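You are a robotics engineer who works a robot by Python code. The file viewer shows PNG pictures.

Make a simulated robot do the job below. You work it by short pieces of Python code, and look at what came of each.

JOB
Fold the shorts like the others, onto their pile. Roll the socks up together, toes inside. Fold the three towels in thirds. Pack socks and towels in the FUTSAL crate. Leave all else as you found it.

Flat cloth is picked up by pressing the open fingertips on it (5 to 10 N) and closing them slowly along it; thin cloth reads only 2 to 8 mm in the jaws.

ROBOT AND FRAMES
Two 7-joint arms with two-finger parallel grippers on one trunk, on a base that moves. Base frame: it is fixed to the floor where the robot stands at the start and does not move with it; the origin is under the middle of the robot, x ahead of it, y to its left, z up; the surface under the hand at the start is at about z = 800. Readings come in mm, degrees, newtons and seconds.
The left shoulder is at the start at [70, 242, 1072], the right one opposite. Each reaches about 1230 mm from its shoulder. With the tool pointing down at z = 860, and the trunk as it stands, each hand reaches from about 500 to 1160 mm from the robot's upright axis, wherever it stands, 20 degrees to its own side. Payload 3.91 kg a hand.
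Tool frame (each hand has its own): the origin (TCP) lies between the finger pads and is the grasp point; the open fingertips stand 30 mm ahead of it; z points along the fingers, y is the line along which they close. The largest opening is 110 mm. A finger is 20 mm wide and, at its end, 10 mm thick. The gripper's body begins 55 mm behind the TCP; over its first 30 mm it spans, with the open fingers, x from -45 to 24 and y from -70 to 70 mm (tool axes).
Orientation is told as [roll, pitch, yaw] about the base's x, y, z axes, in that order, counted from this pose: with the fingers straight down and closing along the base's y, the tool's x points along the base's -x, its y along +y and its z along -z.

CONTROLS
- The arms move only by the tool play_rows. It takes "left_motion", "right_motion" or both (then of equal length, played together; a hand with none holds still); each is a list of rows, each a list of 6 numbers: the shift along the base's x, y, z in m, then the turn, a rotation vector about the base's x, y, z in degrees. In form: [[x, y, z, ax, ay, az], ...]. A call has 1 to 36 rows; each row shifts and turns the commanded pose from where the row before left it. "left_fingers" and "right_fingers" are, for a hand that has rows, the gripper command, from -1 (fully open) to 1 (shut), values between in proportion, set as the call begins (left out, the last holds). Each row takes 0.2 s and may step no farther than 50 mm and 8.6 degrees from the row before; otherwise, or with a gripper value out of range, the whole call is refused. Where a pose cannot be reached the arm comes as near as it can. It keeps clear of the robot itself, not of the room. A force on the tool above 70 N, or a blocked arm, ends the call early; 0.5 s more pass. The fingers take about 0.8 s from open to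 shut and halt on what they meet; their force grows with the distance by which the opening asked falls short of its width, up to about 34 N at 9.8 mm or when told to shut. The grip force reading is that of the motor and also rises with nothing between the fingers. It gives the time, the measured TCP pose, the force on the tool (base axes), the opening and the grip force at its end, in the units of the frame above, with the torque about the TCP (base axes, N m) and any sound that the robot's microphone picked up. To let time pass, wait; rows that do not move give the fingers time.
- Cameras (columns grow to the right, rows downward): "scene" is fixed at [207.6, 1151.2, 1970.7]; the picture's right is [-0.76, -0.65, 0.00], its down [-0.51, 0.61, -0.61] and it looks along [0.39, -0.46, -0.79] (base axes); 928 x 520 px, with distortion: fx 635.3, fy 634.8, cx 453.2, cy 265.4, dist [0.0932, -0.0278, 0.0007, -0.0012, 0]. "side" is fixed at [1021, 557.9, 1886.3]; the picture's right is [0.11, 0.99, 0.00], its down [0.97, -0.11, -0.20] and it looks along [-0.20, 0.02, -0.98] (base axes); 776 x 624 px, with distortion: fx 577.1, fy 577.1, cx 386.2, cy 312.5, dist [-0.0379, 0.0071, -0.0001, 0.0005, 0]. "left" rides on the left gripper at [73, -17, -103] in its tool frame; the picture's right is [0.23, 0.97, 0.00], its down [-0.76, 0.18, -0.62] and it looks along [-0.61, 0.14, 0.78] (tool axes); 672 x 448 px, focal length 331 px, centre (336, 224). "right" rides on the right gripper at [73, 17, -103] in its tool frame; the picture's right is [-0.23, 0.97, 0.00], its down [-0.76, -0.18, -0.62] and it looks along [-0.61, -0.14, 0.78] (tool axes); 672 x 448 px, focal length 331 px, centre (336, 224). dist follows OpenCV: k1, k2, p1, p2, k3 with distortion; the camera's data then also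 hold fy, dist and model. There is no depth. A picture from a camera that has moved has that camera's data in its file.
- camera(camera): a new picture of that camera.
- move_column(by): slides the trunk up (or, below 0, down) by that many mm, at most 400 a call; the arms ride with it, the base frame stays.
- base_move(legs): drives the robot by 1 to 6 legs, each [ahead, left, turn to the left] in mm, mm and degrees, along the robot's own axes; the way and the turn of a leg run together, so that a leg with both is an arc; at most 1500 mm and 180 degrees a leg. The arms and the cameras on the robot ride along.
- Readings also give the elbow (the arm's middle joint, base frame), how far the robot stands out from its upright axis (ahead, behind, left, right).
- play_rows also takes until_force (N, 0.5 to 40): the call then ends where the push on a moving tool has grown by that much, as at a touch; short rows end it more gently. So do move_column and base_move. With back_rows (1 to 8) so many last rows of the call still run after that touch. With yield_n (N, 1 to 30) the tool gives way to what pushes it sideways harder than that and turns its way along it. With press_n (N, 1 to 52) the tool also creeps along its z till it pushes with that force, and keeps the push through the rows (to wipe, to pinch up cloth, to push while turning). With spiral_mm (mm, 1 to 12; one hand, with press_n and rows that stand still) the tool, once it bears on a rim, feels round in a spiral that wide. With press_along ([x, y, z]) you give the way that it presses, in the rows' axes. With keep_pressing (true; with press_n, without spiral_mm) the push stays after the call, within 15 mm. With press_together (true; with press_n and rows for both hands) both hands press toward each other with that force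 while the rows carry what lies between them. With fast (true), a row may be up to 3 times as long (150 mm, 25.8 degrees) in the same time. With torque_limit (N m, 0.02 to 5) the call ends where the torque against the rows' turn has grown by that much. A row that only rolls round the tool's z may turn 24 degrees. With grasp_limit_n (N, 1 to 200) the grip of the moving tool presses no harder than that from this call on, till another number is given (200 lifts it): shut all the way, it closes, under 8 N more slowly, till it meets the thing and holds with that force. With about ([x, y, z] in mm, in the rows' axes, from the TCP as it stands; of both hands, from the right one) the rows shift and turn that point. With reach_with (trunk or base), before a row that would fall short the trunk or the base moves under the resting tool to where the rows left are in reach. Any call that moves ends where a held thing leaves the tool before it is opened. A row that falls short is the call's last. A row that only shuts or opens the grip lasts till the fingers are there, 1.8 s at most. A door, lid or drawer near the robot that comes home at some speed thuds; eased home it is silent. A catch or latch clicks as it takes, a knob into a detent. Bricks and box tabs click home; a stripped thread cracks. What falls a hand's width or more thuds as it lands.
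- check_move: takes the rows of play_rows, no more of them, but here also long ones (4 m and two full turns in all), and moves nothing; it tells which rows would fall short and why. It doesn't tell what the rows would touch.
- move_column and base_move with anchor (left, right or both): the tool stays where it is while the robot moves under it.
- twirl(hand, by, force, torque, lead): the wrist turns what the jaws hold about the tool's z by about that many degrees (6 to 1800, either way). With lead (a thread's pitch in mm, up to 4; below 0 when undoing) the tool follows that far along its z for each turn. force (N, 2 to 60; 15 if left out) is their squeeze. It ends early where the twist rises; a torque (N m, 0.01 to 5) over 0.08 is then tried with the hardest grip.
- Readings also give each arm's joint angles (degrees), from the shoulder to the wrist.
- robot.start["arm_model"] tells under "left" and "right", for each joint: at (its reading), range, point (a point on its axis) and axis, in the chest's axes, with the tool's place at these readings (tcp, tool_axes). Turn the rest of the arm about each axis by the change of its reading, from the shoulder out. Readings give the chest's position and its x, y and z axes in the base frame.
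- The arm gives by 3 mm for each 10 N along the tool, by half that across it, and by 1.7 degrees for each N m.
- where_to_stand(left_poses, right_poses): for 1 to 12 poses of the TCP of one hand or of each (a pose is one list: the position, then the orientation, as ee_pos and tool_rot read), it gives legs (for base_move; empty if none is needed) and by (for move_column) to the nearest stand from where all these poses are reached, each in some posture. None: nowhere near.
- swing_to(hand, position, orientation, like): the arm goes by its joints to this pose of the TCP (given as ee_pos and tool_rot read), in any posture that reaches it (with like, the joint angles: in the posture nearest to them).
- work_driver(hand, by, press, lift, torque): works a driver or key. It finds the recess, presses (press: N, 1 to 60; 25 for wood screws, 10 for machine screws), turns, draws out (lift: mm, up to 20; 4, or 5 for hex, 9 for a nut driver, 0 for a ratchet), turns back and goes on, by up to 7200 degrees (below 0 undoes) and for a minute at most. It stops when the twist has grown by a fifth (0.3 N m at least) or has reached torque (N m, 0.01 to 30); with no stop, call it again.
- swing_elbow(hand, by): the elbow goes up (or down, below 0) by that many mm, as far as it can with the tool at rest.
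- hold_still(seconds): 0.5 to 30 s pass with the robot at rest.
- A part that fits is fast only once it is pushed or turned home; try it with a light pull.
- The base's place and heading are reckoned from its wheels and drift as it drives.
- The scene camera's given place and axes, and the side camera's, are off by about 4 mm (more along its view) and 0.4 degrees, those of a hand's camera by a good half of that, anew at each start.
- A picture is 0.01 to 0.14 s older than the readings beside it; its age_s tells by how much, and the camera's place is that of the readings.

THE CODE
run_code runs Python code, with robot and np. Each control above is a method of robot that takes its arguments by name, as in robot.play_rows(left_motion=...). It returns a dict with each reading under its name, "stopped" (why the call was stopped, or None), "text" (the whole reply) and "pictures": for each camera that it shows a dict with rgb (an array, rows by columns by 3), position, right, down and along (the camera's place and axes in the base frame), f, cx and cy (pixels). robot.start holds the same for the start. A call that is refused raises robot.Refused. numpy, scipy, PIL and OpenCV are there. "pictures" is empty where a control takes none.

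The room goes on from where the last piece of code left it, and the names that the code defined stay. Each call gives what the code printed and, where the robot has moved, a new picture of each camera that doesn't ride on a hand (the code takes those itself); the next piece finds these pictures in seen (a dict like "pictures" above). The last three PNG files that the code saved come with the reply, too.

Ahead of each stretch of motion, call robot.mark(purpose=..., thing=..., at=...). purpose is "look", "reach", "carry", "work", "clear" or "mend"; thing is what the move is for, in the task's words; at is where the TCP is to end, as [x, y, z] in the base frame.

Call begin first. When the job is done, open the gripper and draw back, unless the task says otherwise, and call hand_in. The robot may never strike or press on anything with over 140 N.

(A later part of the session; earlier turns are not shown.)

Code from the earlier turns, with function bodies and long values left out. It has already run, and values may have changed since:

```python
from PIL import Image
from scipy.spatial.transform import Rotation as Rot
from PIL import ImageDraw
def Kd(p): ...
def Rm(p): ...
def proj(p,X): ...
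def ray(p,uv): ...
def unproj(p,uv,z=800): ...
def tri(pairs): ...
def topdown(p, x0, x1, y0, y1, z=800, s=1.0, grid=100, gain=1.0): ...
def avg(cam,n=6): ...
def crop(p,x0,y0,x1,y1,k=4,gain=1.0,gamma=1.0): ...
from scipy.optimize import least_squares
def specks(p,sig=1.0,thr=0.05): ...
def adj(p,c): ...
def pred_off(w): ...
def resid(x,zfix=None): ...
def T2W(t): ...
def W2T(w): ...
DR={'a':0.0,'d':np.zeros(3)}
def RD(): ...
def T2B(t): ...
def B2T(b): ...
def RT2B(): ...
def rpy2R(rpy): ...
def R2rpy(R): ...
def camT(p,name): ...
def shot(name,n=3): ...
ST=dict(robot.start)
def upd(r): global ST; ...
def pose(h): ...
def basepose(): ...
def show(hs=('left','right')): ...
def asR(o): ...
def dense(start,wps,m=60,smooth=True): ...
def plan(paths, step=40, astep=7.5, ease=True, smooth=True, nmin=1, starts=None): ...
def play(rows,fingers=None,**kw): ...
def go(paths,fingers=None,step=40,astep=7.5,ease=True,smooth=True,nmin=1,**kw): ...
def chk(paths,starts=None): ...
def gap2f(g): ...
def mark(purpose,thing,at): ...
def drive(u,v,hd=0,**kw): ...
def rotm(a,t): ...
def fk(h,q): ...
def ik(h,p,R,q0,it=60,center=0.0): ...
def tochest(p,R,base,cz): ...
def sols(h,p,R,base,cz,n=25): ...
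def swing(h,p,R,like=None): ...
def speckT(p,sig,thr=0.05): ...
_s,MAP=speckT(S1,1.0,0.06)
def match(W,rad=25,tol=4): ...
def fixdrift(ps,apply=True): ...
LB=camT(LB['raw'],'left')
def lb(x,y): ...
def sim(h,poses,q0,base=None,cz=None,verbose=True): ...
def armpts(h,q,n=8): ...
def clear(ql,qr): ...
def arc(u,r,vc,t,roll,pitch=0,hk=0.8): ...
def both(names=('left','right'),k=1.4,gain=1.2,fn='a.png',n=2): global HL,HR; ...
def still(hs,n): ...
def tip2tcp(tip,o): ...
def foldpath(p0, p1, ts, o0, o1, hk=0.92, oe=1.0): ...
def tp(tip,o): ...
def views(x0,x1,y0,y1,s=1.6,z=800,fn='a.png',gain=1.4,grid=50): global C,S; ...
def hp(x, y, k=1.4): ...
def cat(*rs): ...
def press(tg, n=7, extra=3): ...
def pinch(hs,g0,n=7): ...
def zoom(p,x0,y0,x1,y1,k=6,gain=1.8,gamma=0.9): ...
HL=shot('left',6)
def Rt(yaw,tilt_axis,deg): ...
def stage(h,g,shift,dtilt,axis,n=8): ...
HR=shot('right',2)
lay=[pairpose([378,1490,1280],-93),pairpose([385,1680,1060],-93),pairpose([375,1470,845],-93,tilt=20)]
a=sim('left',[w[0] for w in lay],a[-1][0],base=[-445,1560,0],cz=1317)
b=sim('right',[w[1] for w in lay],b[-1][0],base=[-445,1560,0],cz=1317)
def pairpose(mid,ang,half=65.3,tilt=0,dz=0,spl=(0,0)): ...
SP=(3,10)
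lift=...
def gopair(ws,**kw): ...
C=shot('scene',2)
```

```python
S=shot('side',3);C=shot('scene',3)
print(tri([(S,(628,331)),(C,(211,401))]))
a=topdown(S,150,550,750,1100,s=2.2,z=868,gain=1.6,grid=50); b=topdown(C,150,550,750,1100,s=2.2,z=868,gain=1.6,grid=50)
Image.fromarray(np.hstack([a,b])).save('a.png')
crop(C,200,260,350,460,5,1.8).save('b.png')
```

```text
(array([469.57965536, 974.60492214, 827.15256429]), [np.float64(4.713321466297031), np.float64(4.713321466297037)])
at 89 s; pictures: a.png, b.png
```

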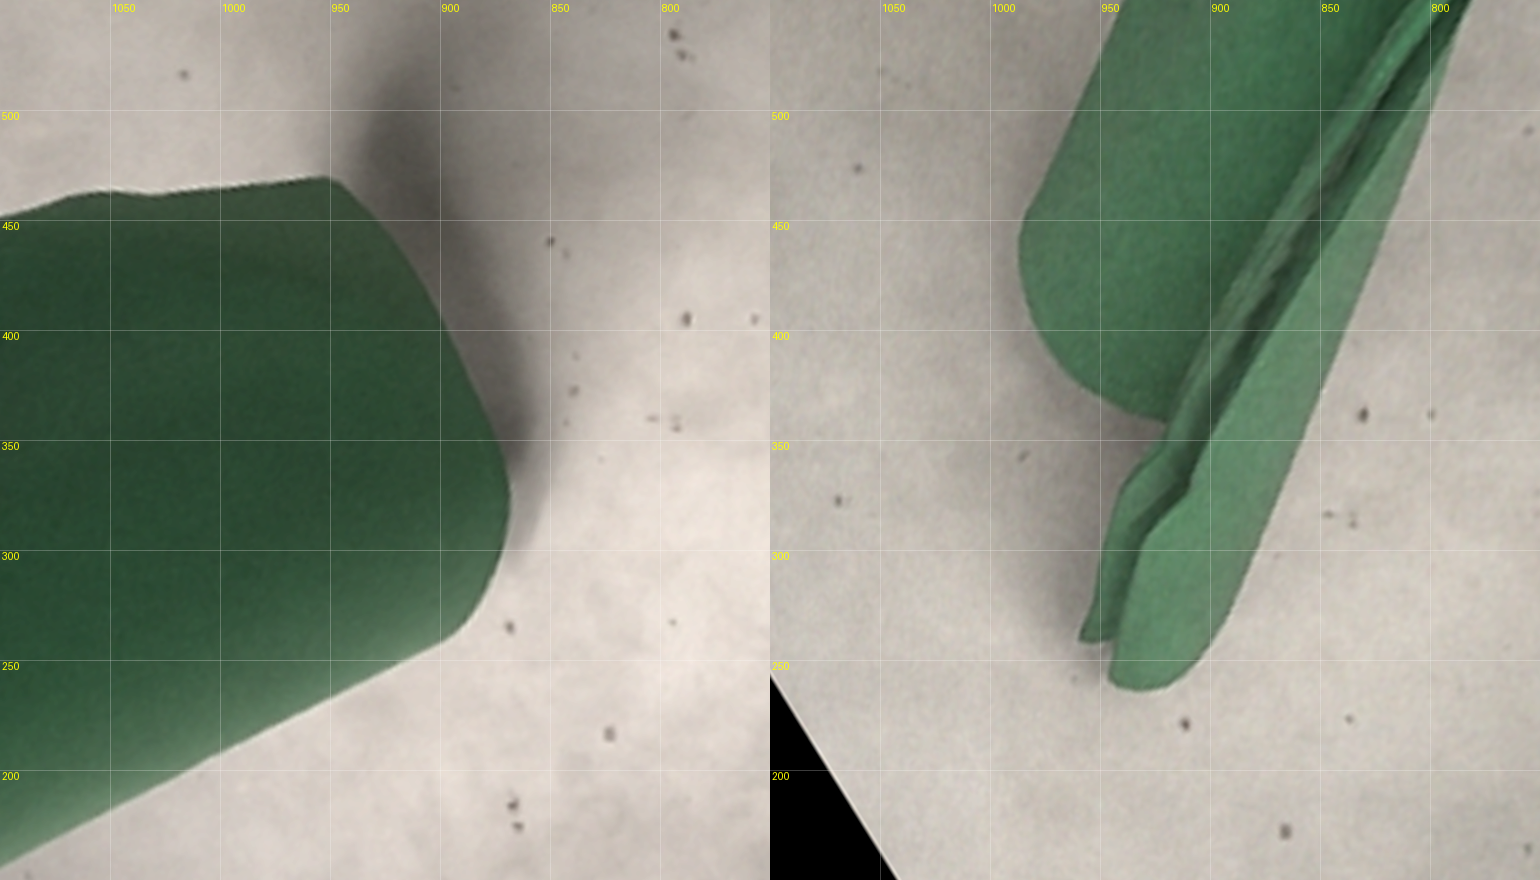

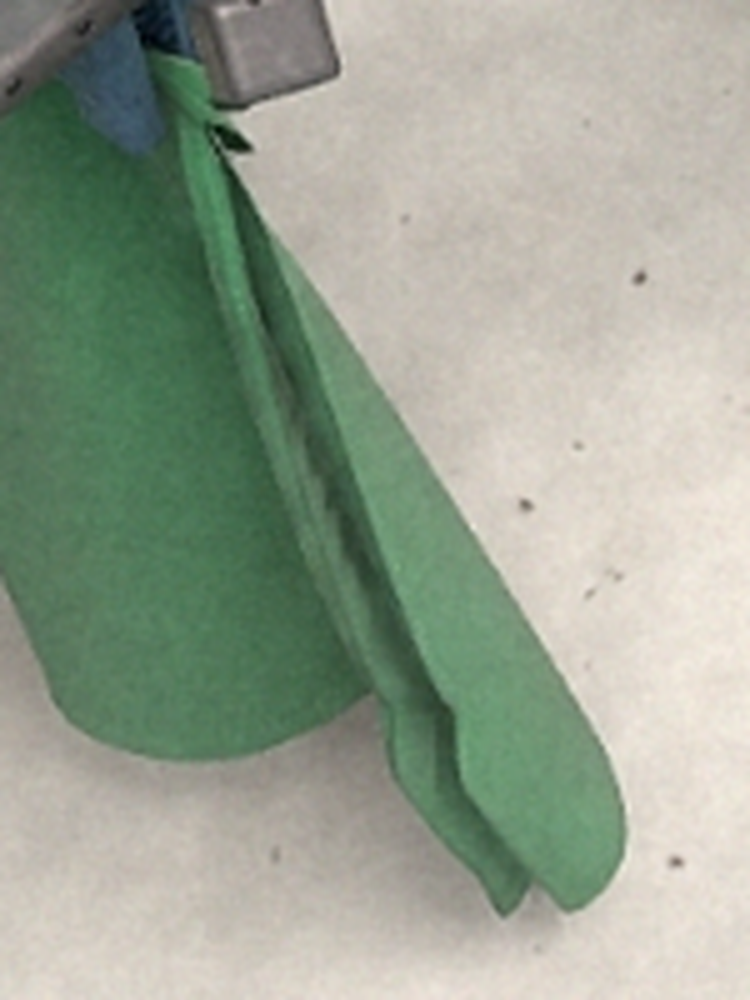

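```python
H=64.3
ws=[pairpose(m,-93,half=H,spl=SP) for m in ([378,965,1250],[378,1050,1218],[378,1130,1180],[378,1200,1130])]
mark('carry','shorts',ws[-1][0][0])
gopair(ws,step=28); show()
views(100,550,800,1350,s=1.6); both(fn='b.png')
```

```text
t 91.6 stopped None base [-4.4480e+02  1.0024e+03  5.0000e-01] chest z 1314.3
left [ 443.2 1198.5 1159.7] [ -0.2  -2.9 176.7] F [-2.4 -0.2  0.3] gap 8.5 grip 34.0 q [91, 36, -86, 85, 92, -96, -135] elb [  76. 1538. 1324.]
right [ 308.1 1205.9 1160.3] [ -0.2 -10.1  -3. ] F [ 3.   0.3 -2.4] gap 8.9 grip 30.5 q [94, 9, -91, 92, 84, -89, 86] elb [ 163.  713. 1356.]
at 92 s; pictures: scene, side, a.png, b.png
```

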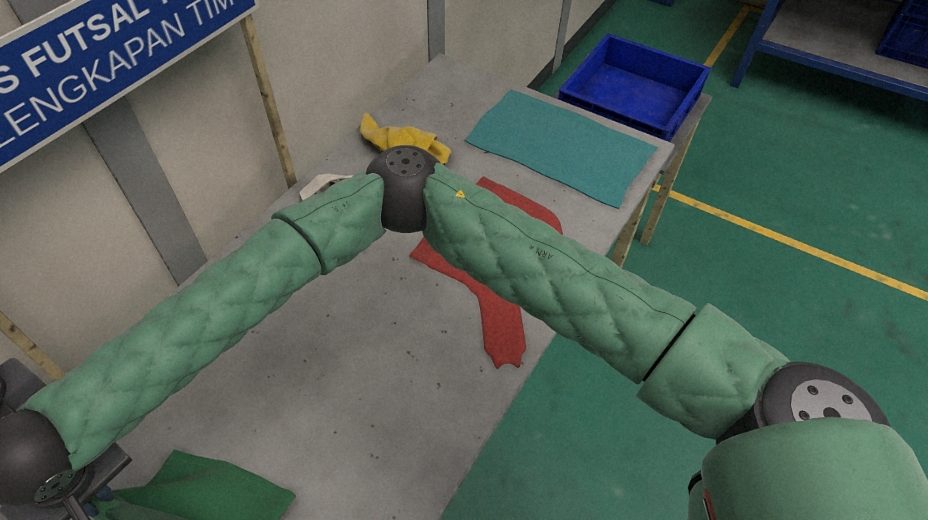

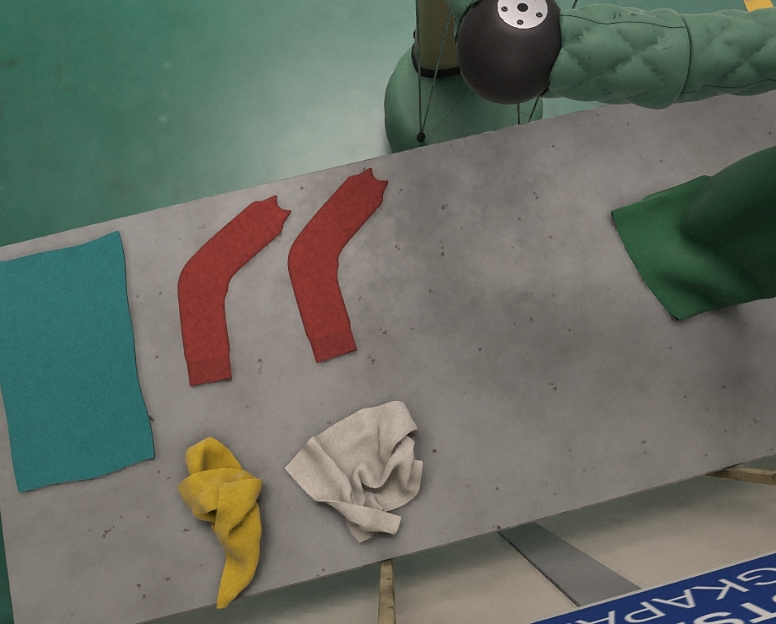

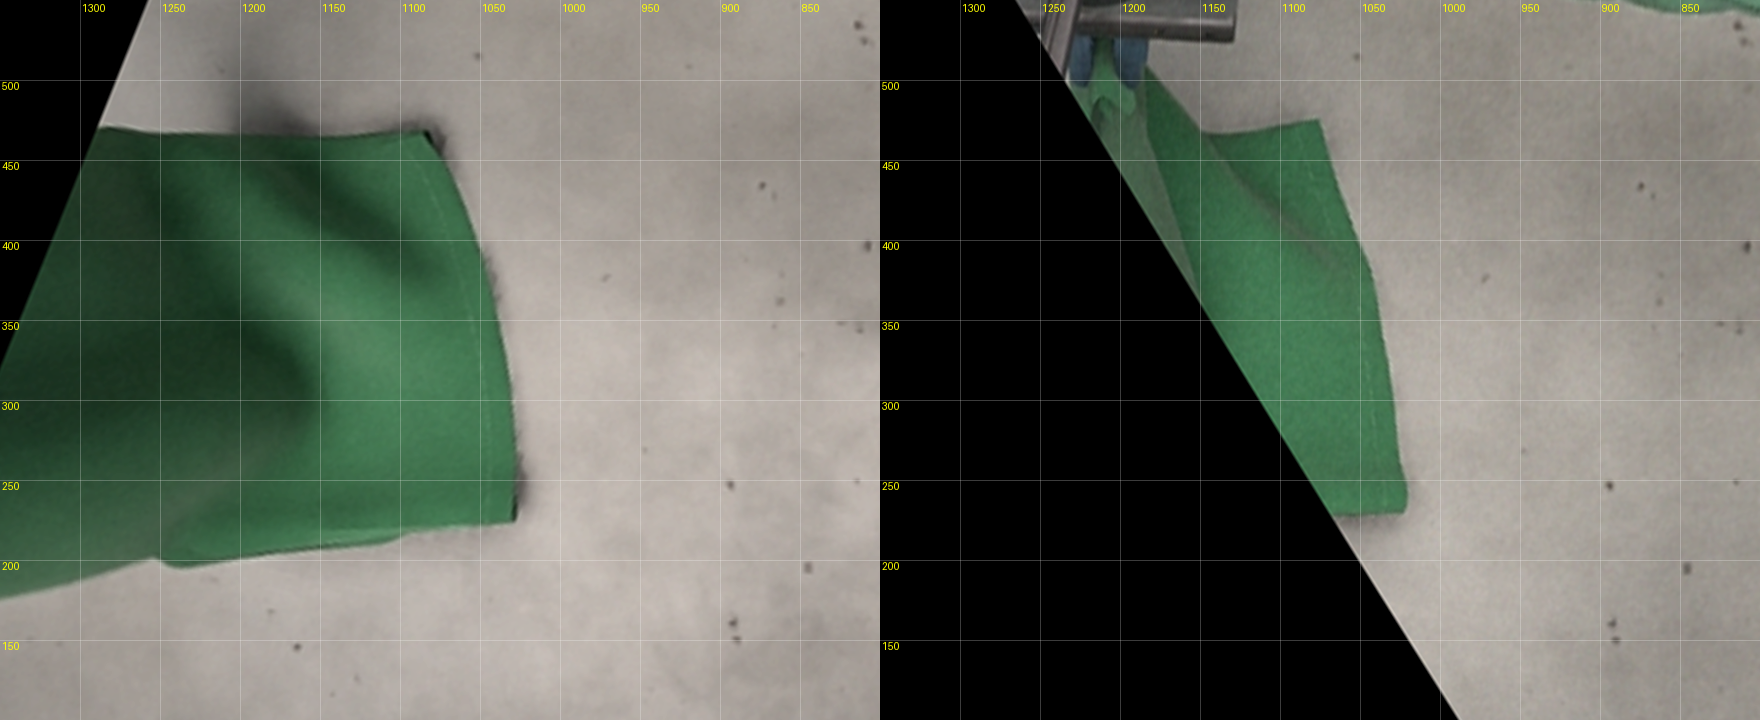

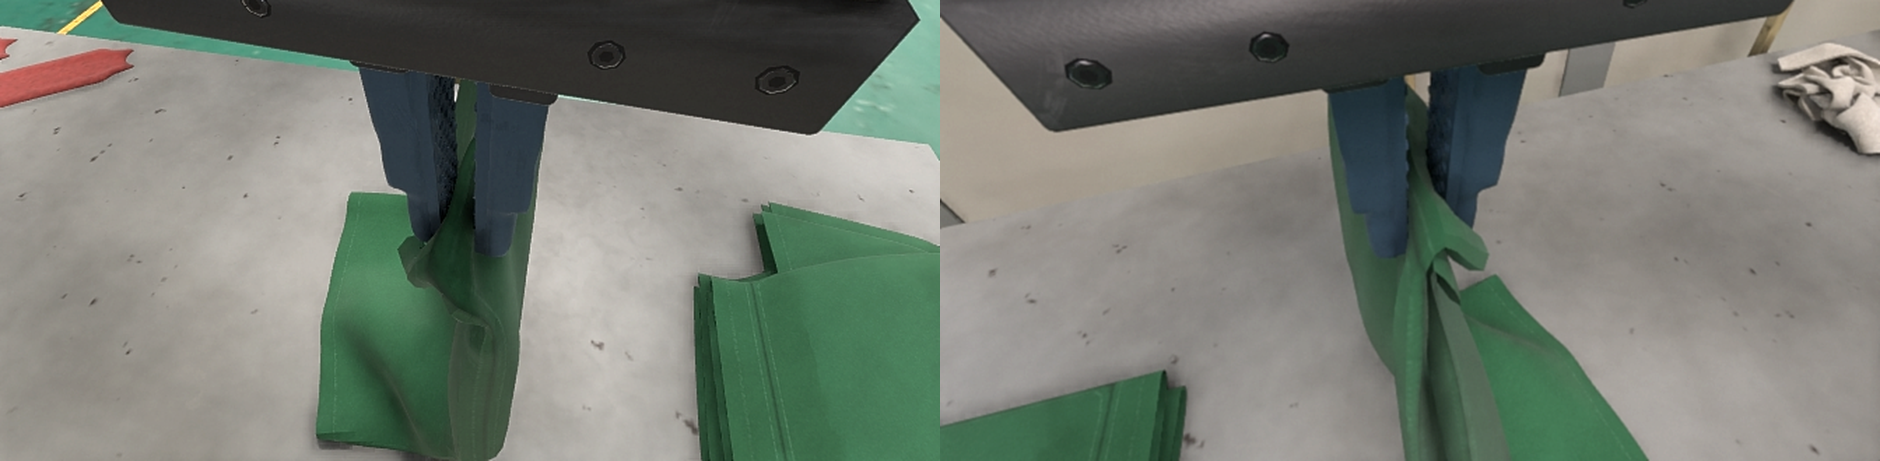

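```python
S=shot('side',8);C=shot('scene',8)
Image.fromarray(np.hstack([crop(S,600,140,776,330,5,2.2),crop(C,130,425,310,520,5,2.2).resize((900,475)).crop((0,0,900,950))])).save('a.png')
Image.fromarray(zoom(HL,290,0,470,220,5,1.6)).save('b.png')
```

```text
at 92 s; pictures: a.png, b.png
```

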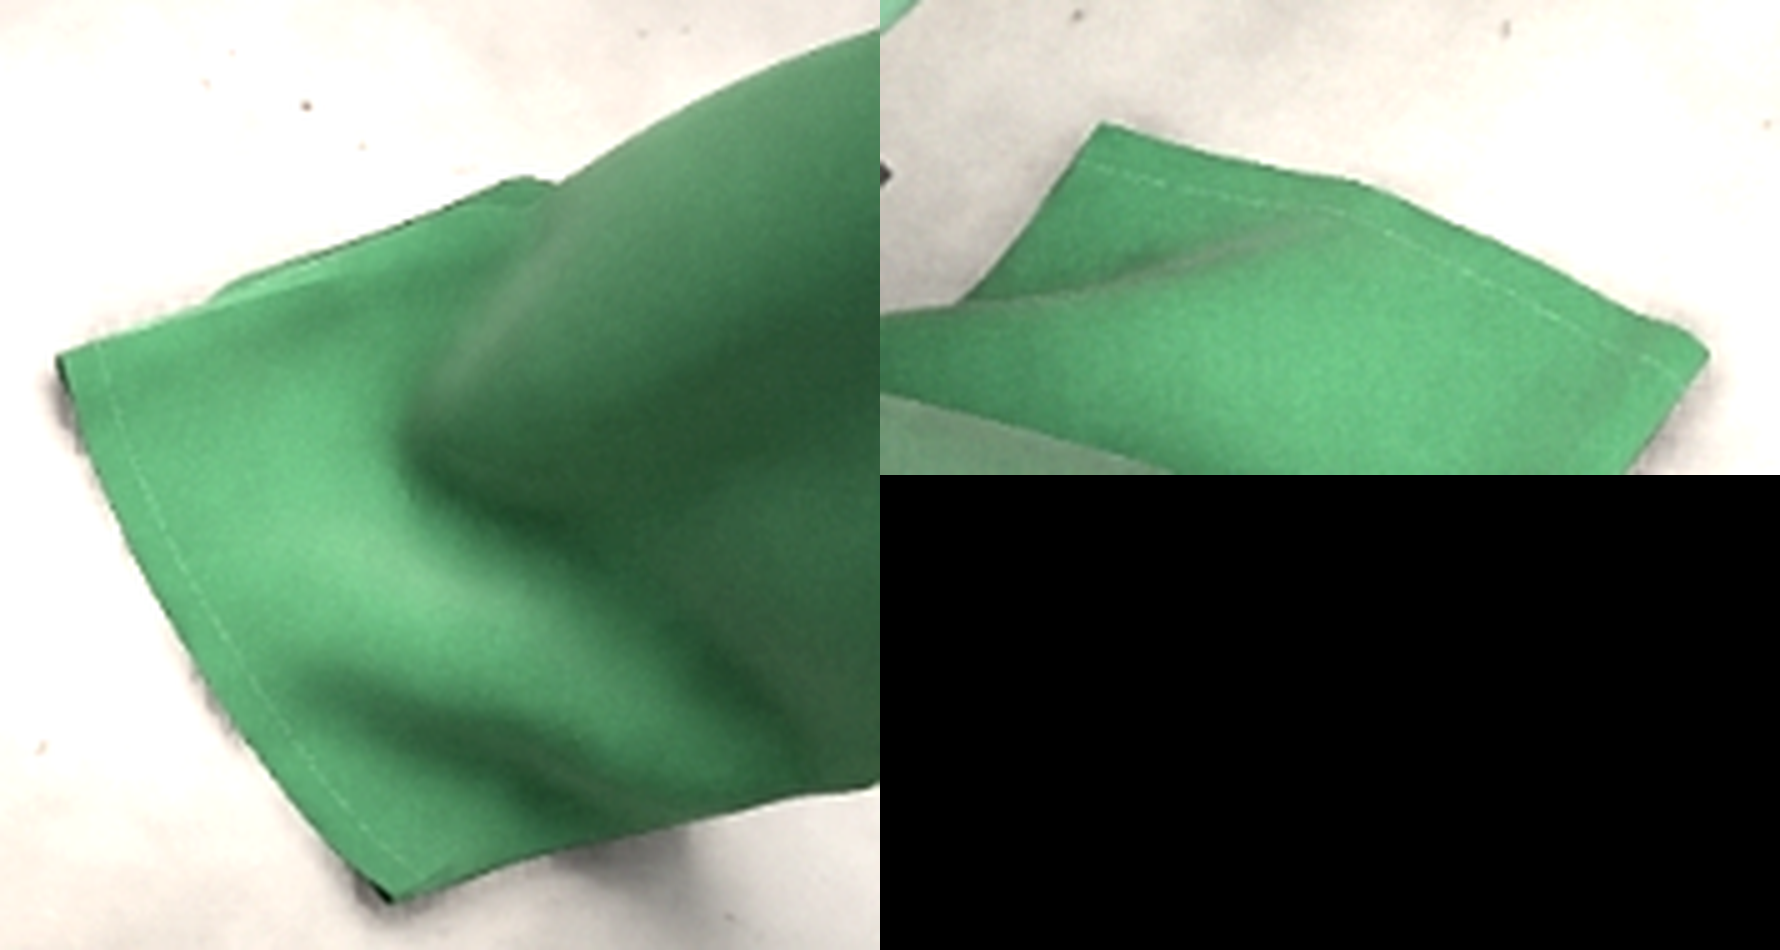

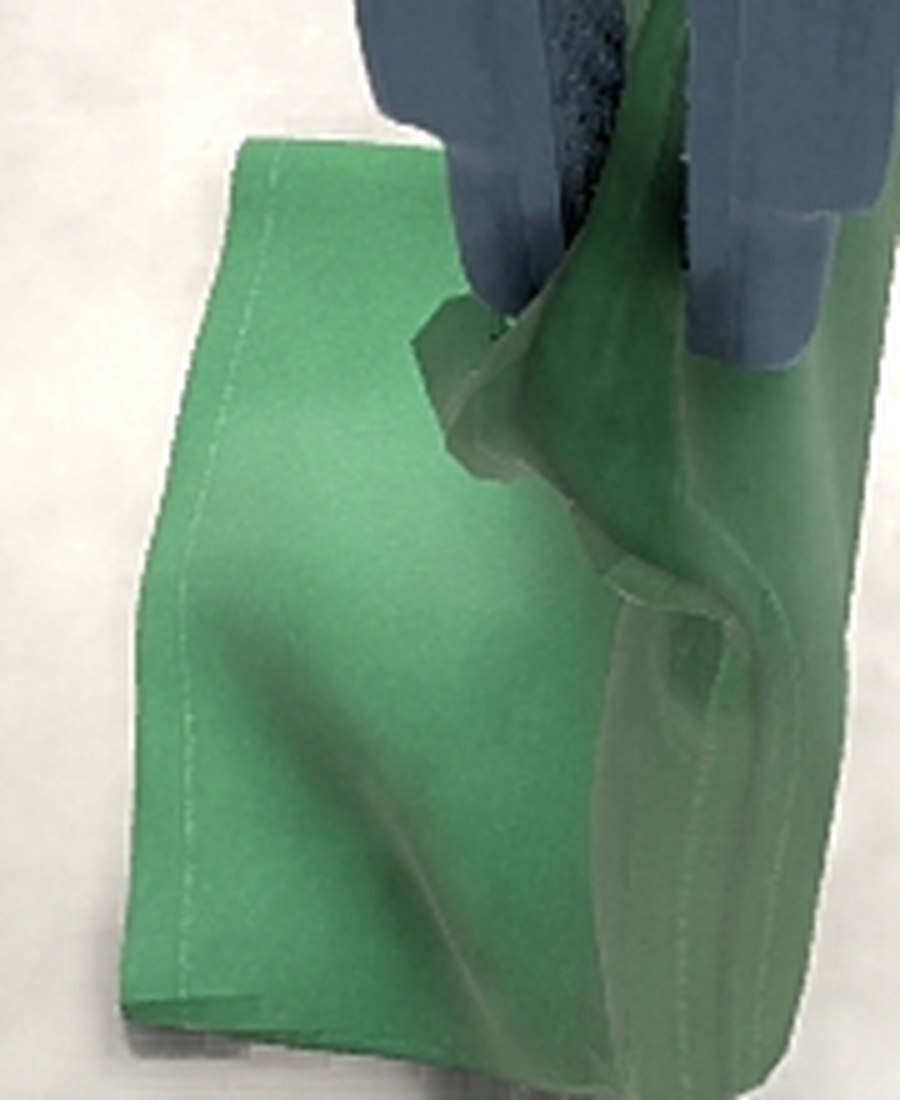

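```python
ws=[pairpose(m,a,half=H,spl=SP) for m,a in (([410,1255,1085],-90),([465,1310,1040],-86))]
mark('carry','shorts',ws[-1][0][0])
gopair(ws,step=28); show()
views(150,650,900,1350,s=1.8); both(fn='b.png')
```

```text
t 94.5 stopped None base [-4.4480e+02  1.0024e+03  5.0000e-01] chest z 1320.9
left [ 530.4 1314.7 1069.6] [   0.    -3.1 -175.8] F [-2.8 -0.2  0.5] gap 8.5 grip 34.0 q [85, 36, -87, 67, 88, -91, -145] elb [  77. 1534. 1287.]
right [ 395.  1305.2 1069.9] [-0.1 -9.9  3.9] F [ 2.6  0.8 -2.3] gap 8.9 grip 30.2 q [88, -4, -94, 68, 80, -82, 70] elb [ 160.  834. 1303.]
at 95 s; pictures: scene, side, a.png, b.png
```

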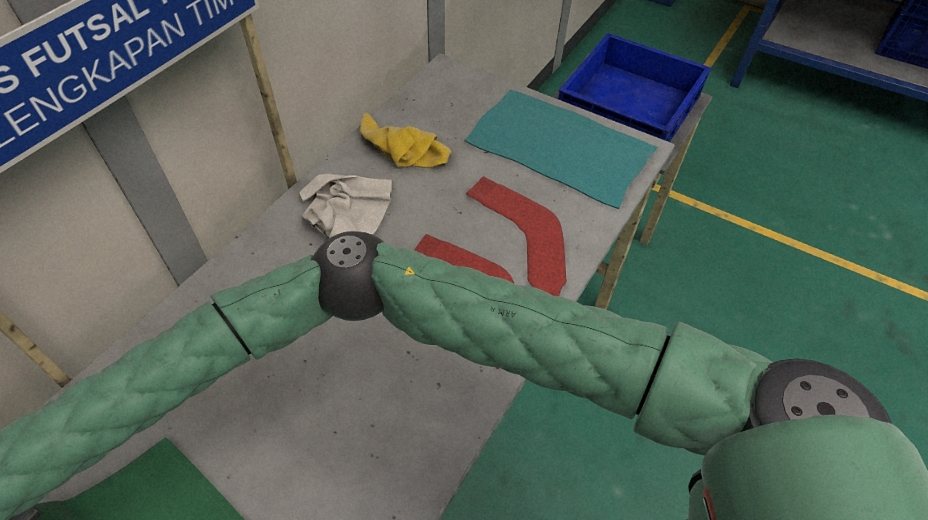

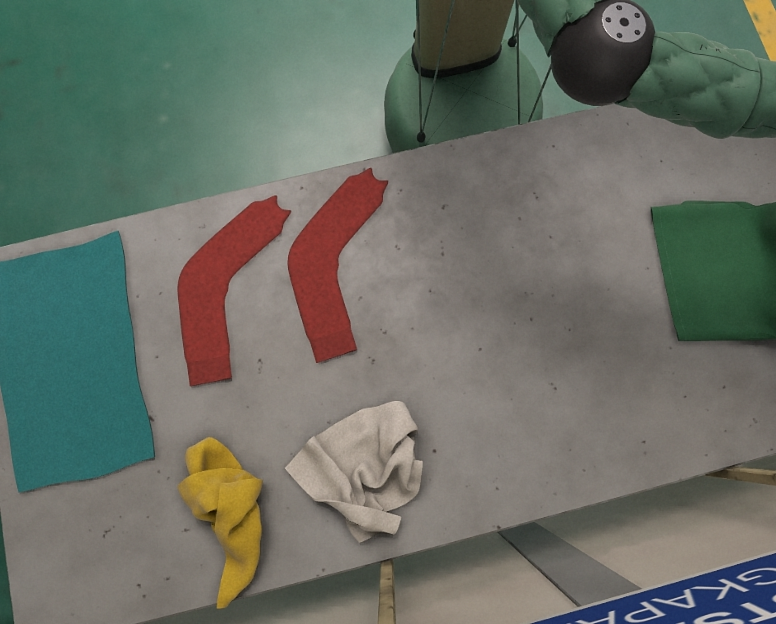

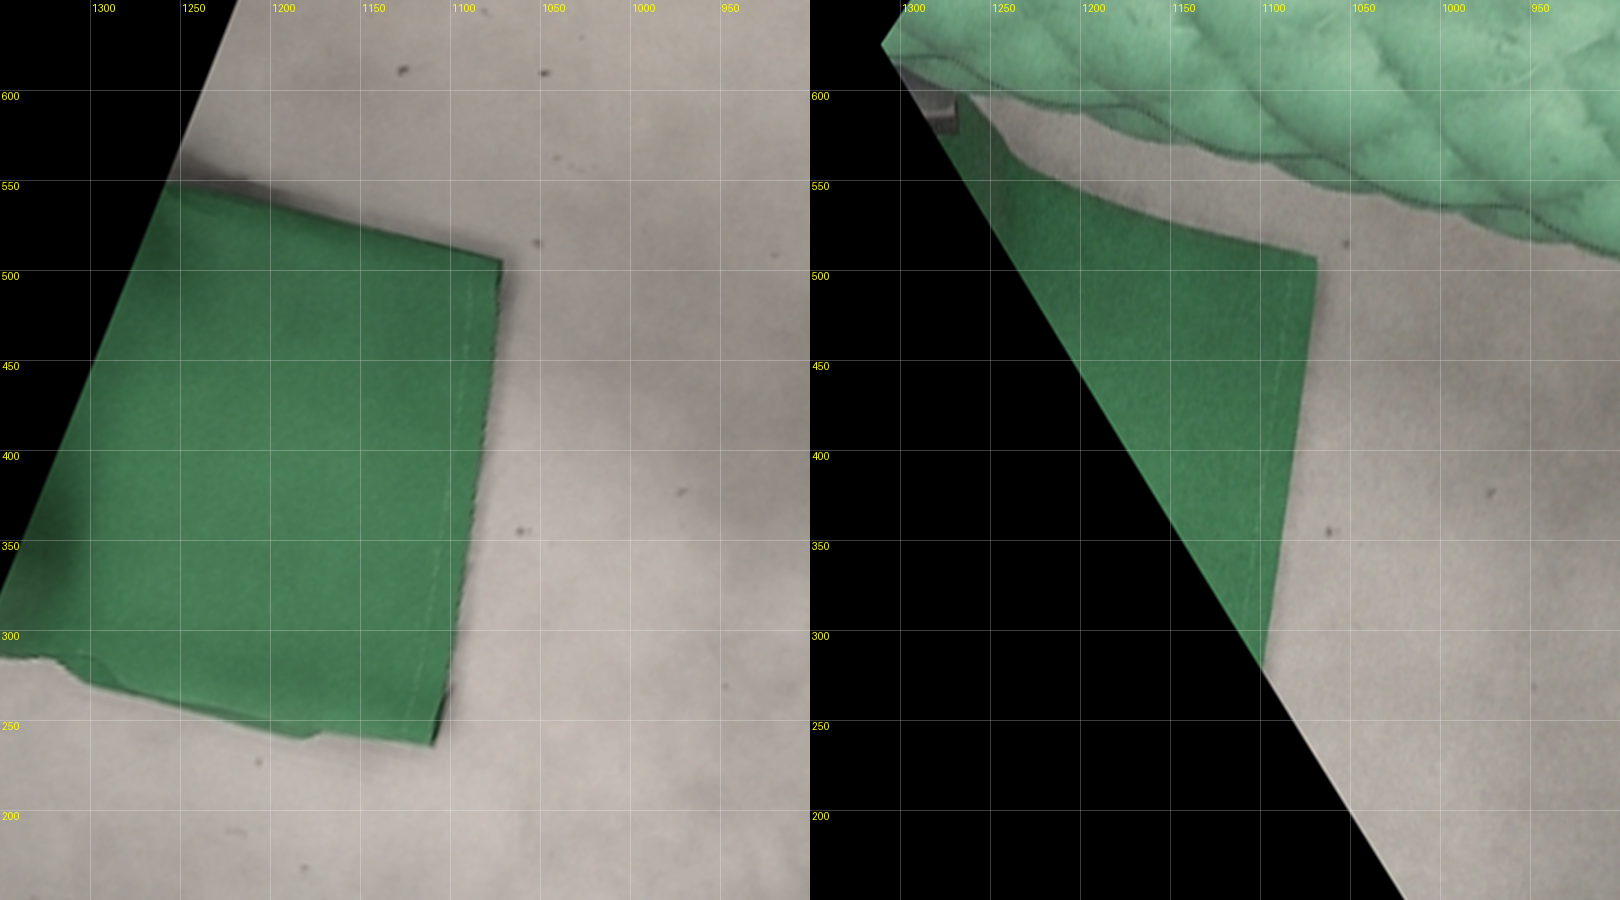

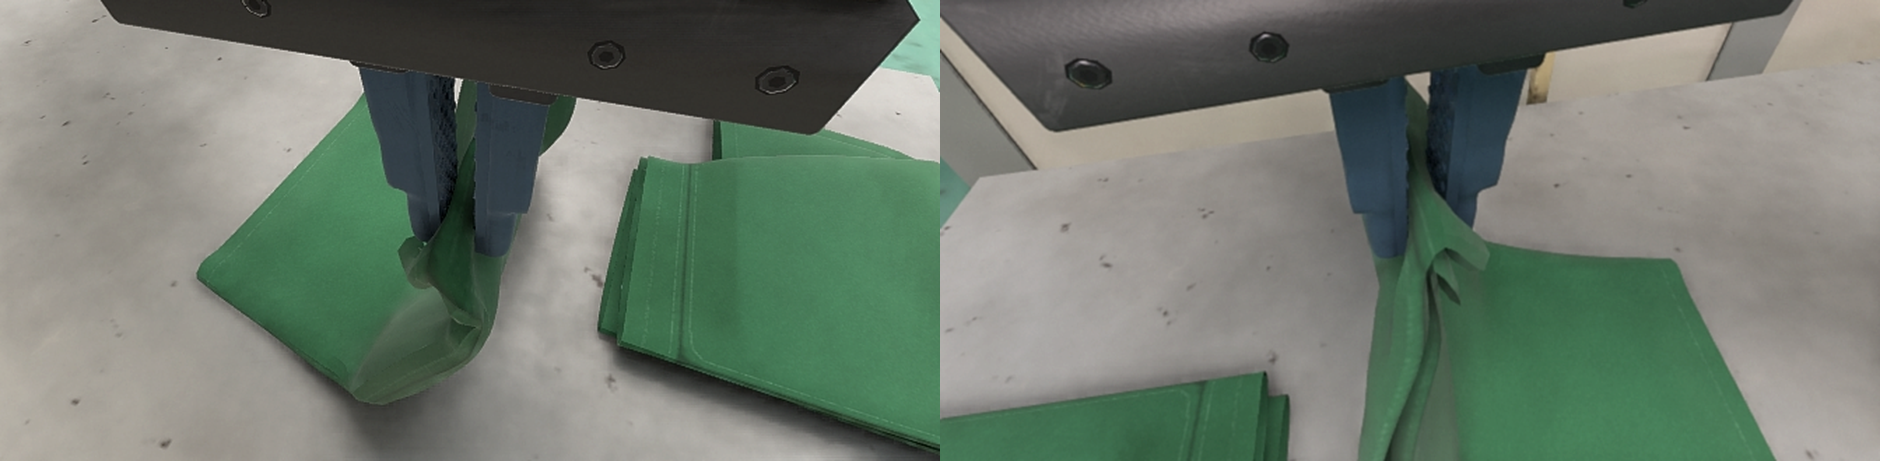

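```python
ws=[pairpose([425,1365,1068],-92,half=H,spl=SP)]
mark('carry','shorts',[443,1690,1100])
gopair(ws,step=25)
b=basepose(); drive(b[0]-45,b[1]+170,b[2]); show()
both(fn='b.png'); S=shot('side',6); crop(S,640,120,776,330,4,2.2).save('c.png')
fixdrift([HL,HR])
HL=camT(HL['raw'],'left');HR=camT(HR['raw'],'right')
Image.fromarray(np.hstack([topdown(HL,100,600,1200,1750,s=1.6,z=825,gain=1.4,grid=50),topdown(HR,100,600,1200,1750,s=1.6,z=825,gain=1.4,grid=50)])).save('a.png')
```

```text
t 99.1 stopped None base [-4.9460e+02  1.1726e+03  7.0000e-01] chest z 1319.3
left [ 445.5 1537.1 1096.9] [  0.2  -3.2 178.3] F [-2.2  0.2  0.1] gap 8.5 grip 33.6 q [87, 42, -87, 74, 89, -93, -150] elb [  -5. 1758. 1299.]
right [ 309.8 1542.4 1096. ] [  0.  -10.1  -1.3] F [ 2.4  0.1 -2.5] gap 8.9 grip 30.7 q [90, -9, -93, 66, 81, -85, 78] elb [ 106. 1060. 1317.]
too few 3
at 100 s; pictures: scene, side, b.png, c.png, a.png
```

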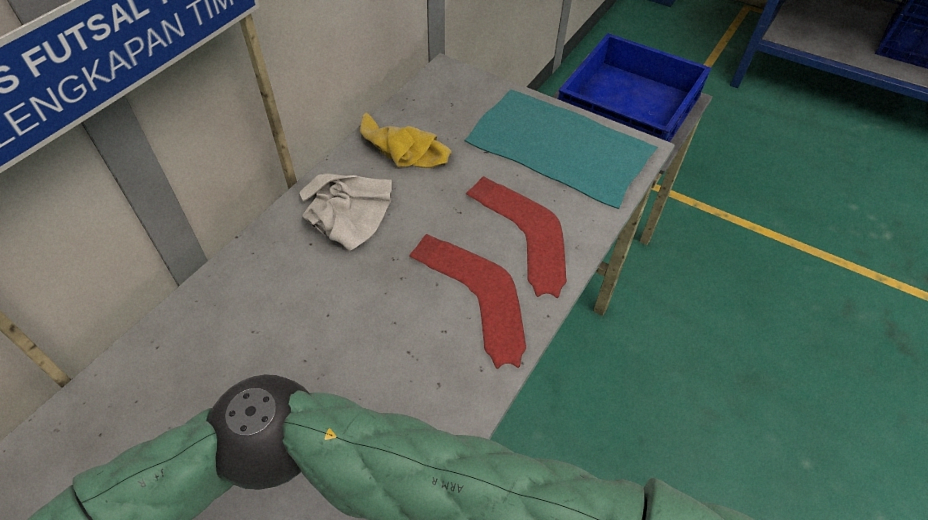

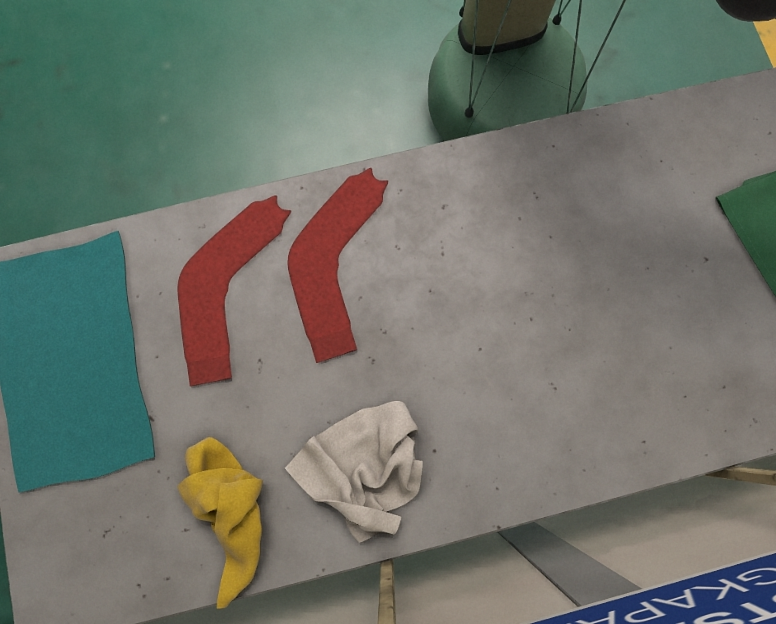

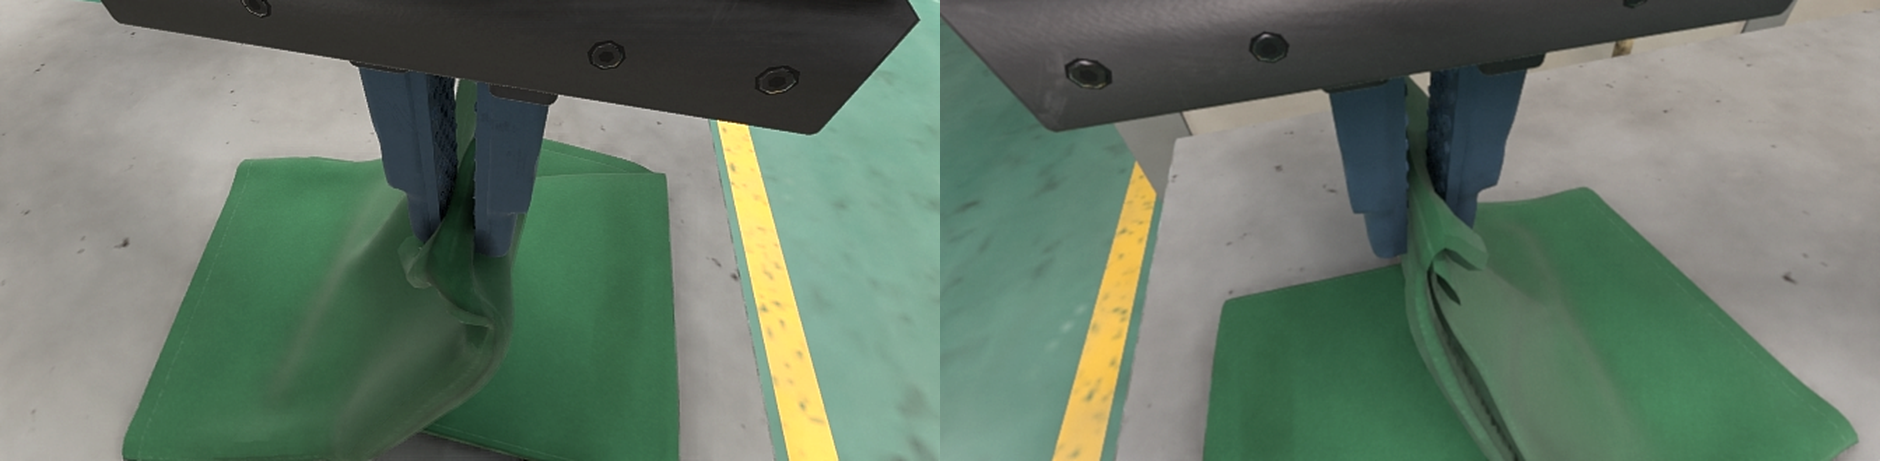

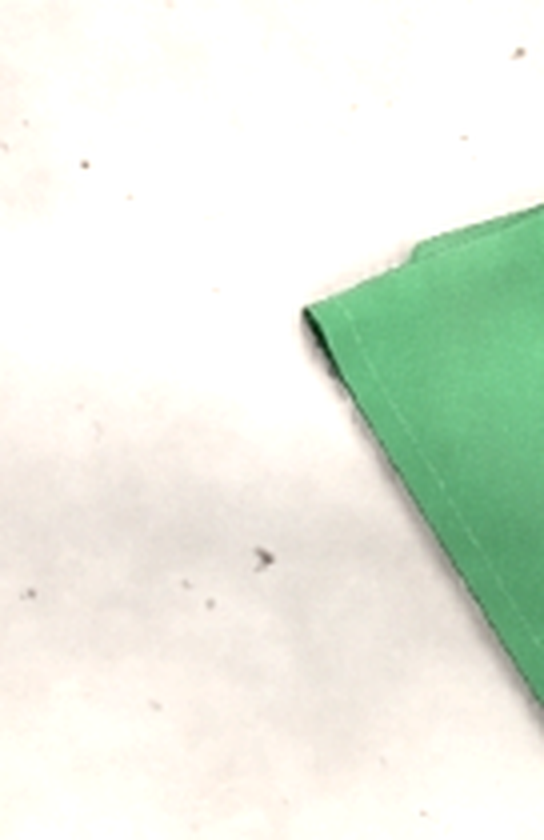

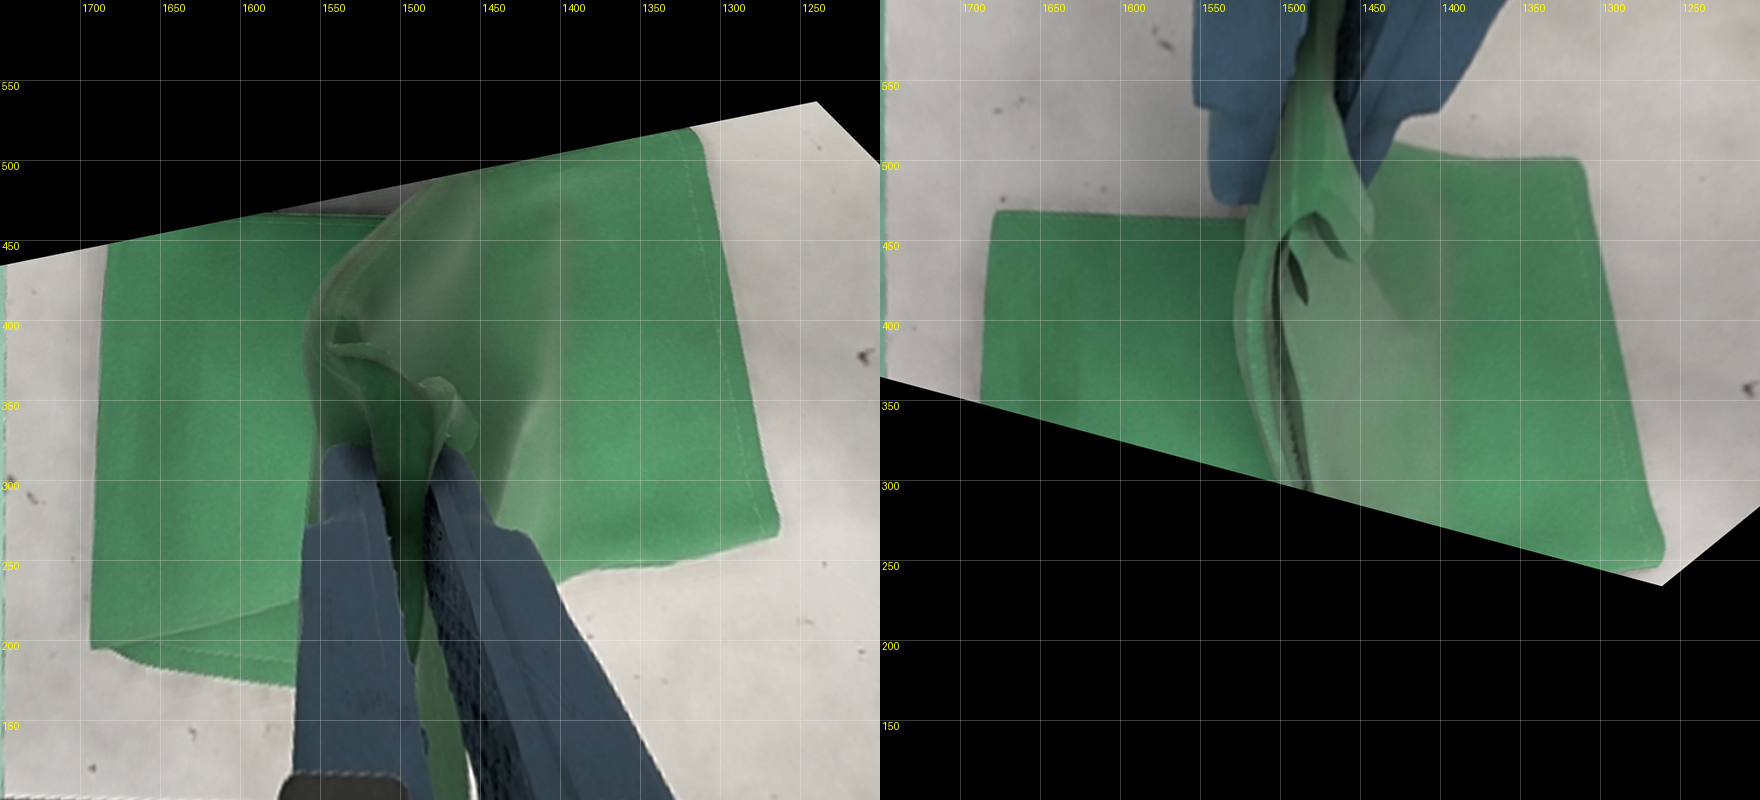

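```python
mark('carry','shorts',[435,1730,1097])
r=upd(robot.base_move(legs=[[-62,60,0],[57,130,0]])); show()
# extend speck map with the left end of the table
_s,W=speckT(LB,1.1,0.06); _s2,W2=speckT(shot('side',6),1.0,0.06)
for w in list(W[W[:,1]>1300])+list(W2[(W2[:,1]>650)]):
    if np.linalg.norm(MAP-w,axis=1).min()>5: MAP=np.vstack([MAP,w])
def fixdrift(ps,apply=True,sig=None):
    A=[];B=[]
    for p in ps:
        p=camT(p['raw'],p['name']); s,W=speckT(p,sig or (1.1 if p['position'][2]>1100 else 1.6),0.05)
        for i,j in match(W): A.append(W[i,:2]);B.append(MAP[j,:2])
    A=np.array(A);B=np.array(B)
    if len(A)<5: print('too few',len(A)); return
    c=A.mean(0)
    def res(x): return np.r_[((A-c)@Rot.from_euler('z',x[2],degrees=True).as_matrix()[:2,:2].T+c+x[:2]-B).ravel(),x[2]/0.3]
    x=least_squares(res,np.r_[np.median(B-A,0),0],loss='cauchy').x
    print('drift fix',x.round(2),len(A),'med res',np.median(np.abs(res(x))).round(2))
    if apply:
        Rn=Rot.from_euler('z',x[2],degrees=True).as_matrix(); c3=np.r_[c,0]; t=np.r_[x[:2],0]
        d=RD()@(c3-Rn.T@(c3+t))+DR['d']; DR['a']-=x[2]; DR['d']=d
both(fn='b.png'); fixdrift([HL,HR])
def hviews(x0,x1,y0,y1,s=1.6,z=800,fn='a.png',gain=1.4):
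    global HL,HR
    HL=camT(HL['raw'],'left');HR=camT(HR['raw'],'right')
    ims=[topdown(p,x0,x1,y0,y1,s=s,z=z,gain=gain,grid=50) for p in (HL,HR)]
    if 'OUT' in globals() and OUT is not None:
        for im in ims: ImageDraw.Draw(im).line([((y1-p[1])*s,(x1-p[0])*s) for p in OUT],fill=(255,0,255))
    Image.fromarray(np.hstack(ims)).save(fn)
OUT=[(459,1412),(473,1675),(198,1692),(177,1494),(255,1490),(268,1422),(459,1412)]
hviews(100,600,1350,1850,s=1.8,z=828)
```

```text
t 103.1 stopped None base [-4.9850e+02  1.3577e+03  8.0000e-01] chest z 1319.2
left [ 438.7 1728.9 1095.1] [  0.2  -3.2 178.5] F [-1.8  0.2 -0.6] gap 8.5 grip 33.7 q [87, 42, -87, 74, 88, -93, -150] elb [ -14. 1948. 1299.]
right [ 303.3 1733.  1094.2] [  0.  -10.   -1.2] F [ 1.5  0.2 -2.5] gap 8.9 grip 30.4 q [90, -9, -93, 66, 81, -85, 78] elb [  99. 1250. 1317.]
drift fix [-1.7  -1.72 -0.01] 22 med res 1.12
at 104 s; pictures: scene, side, b.png, a.png
```

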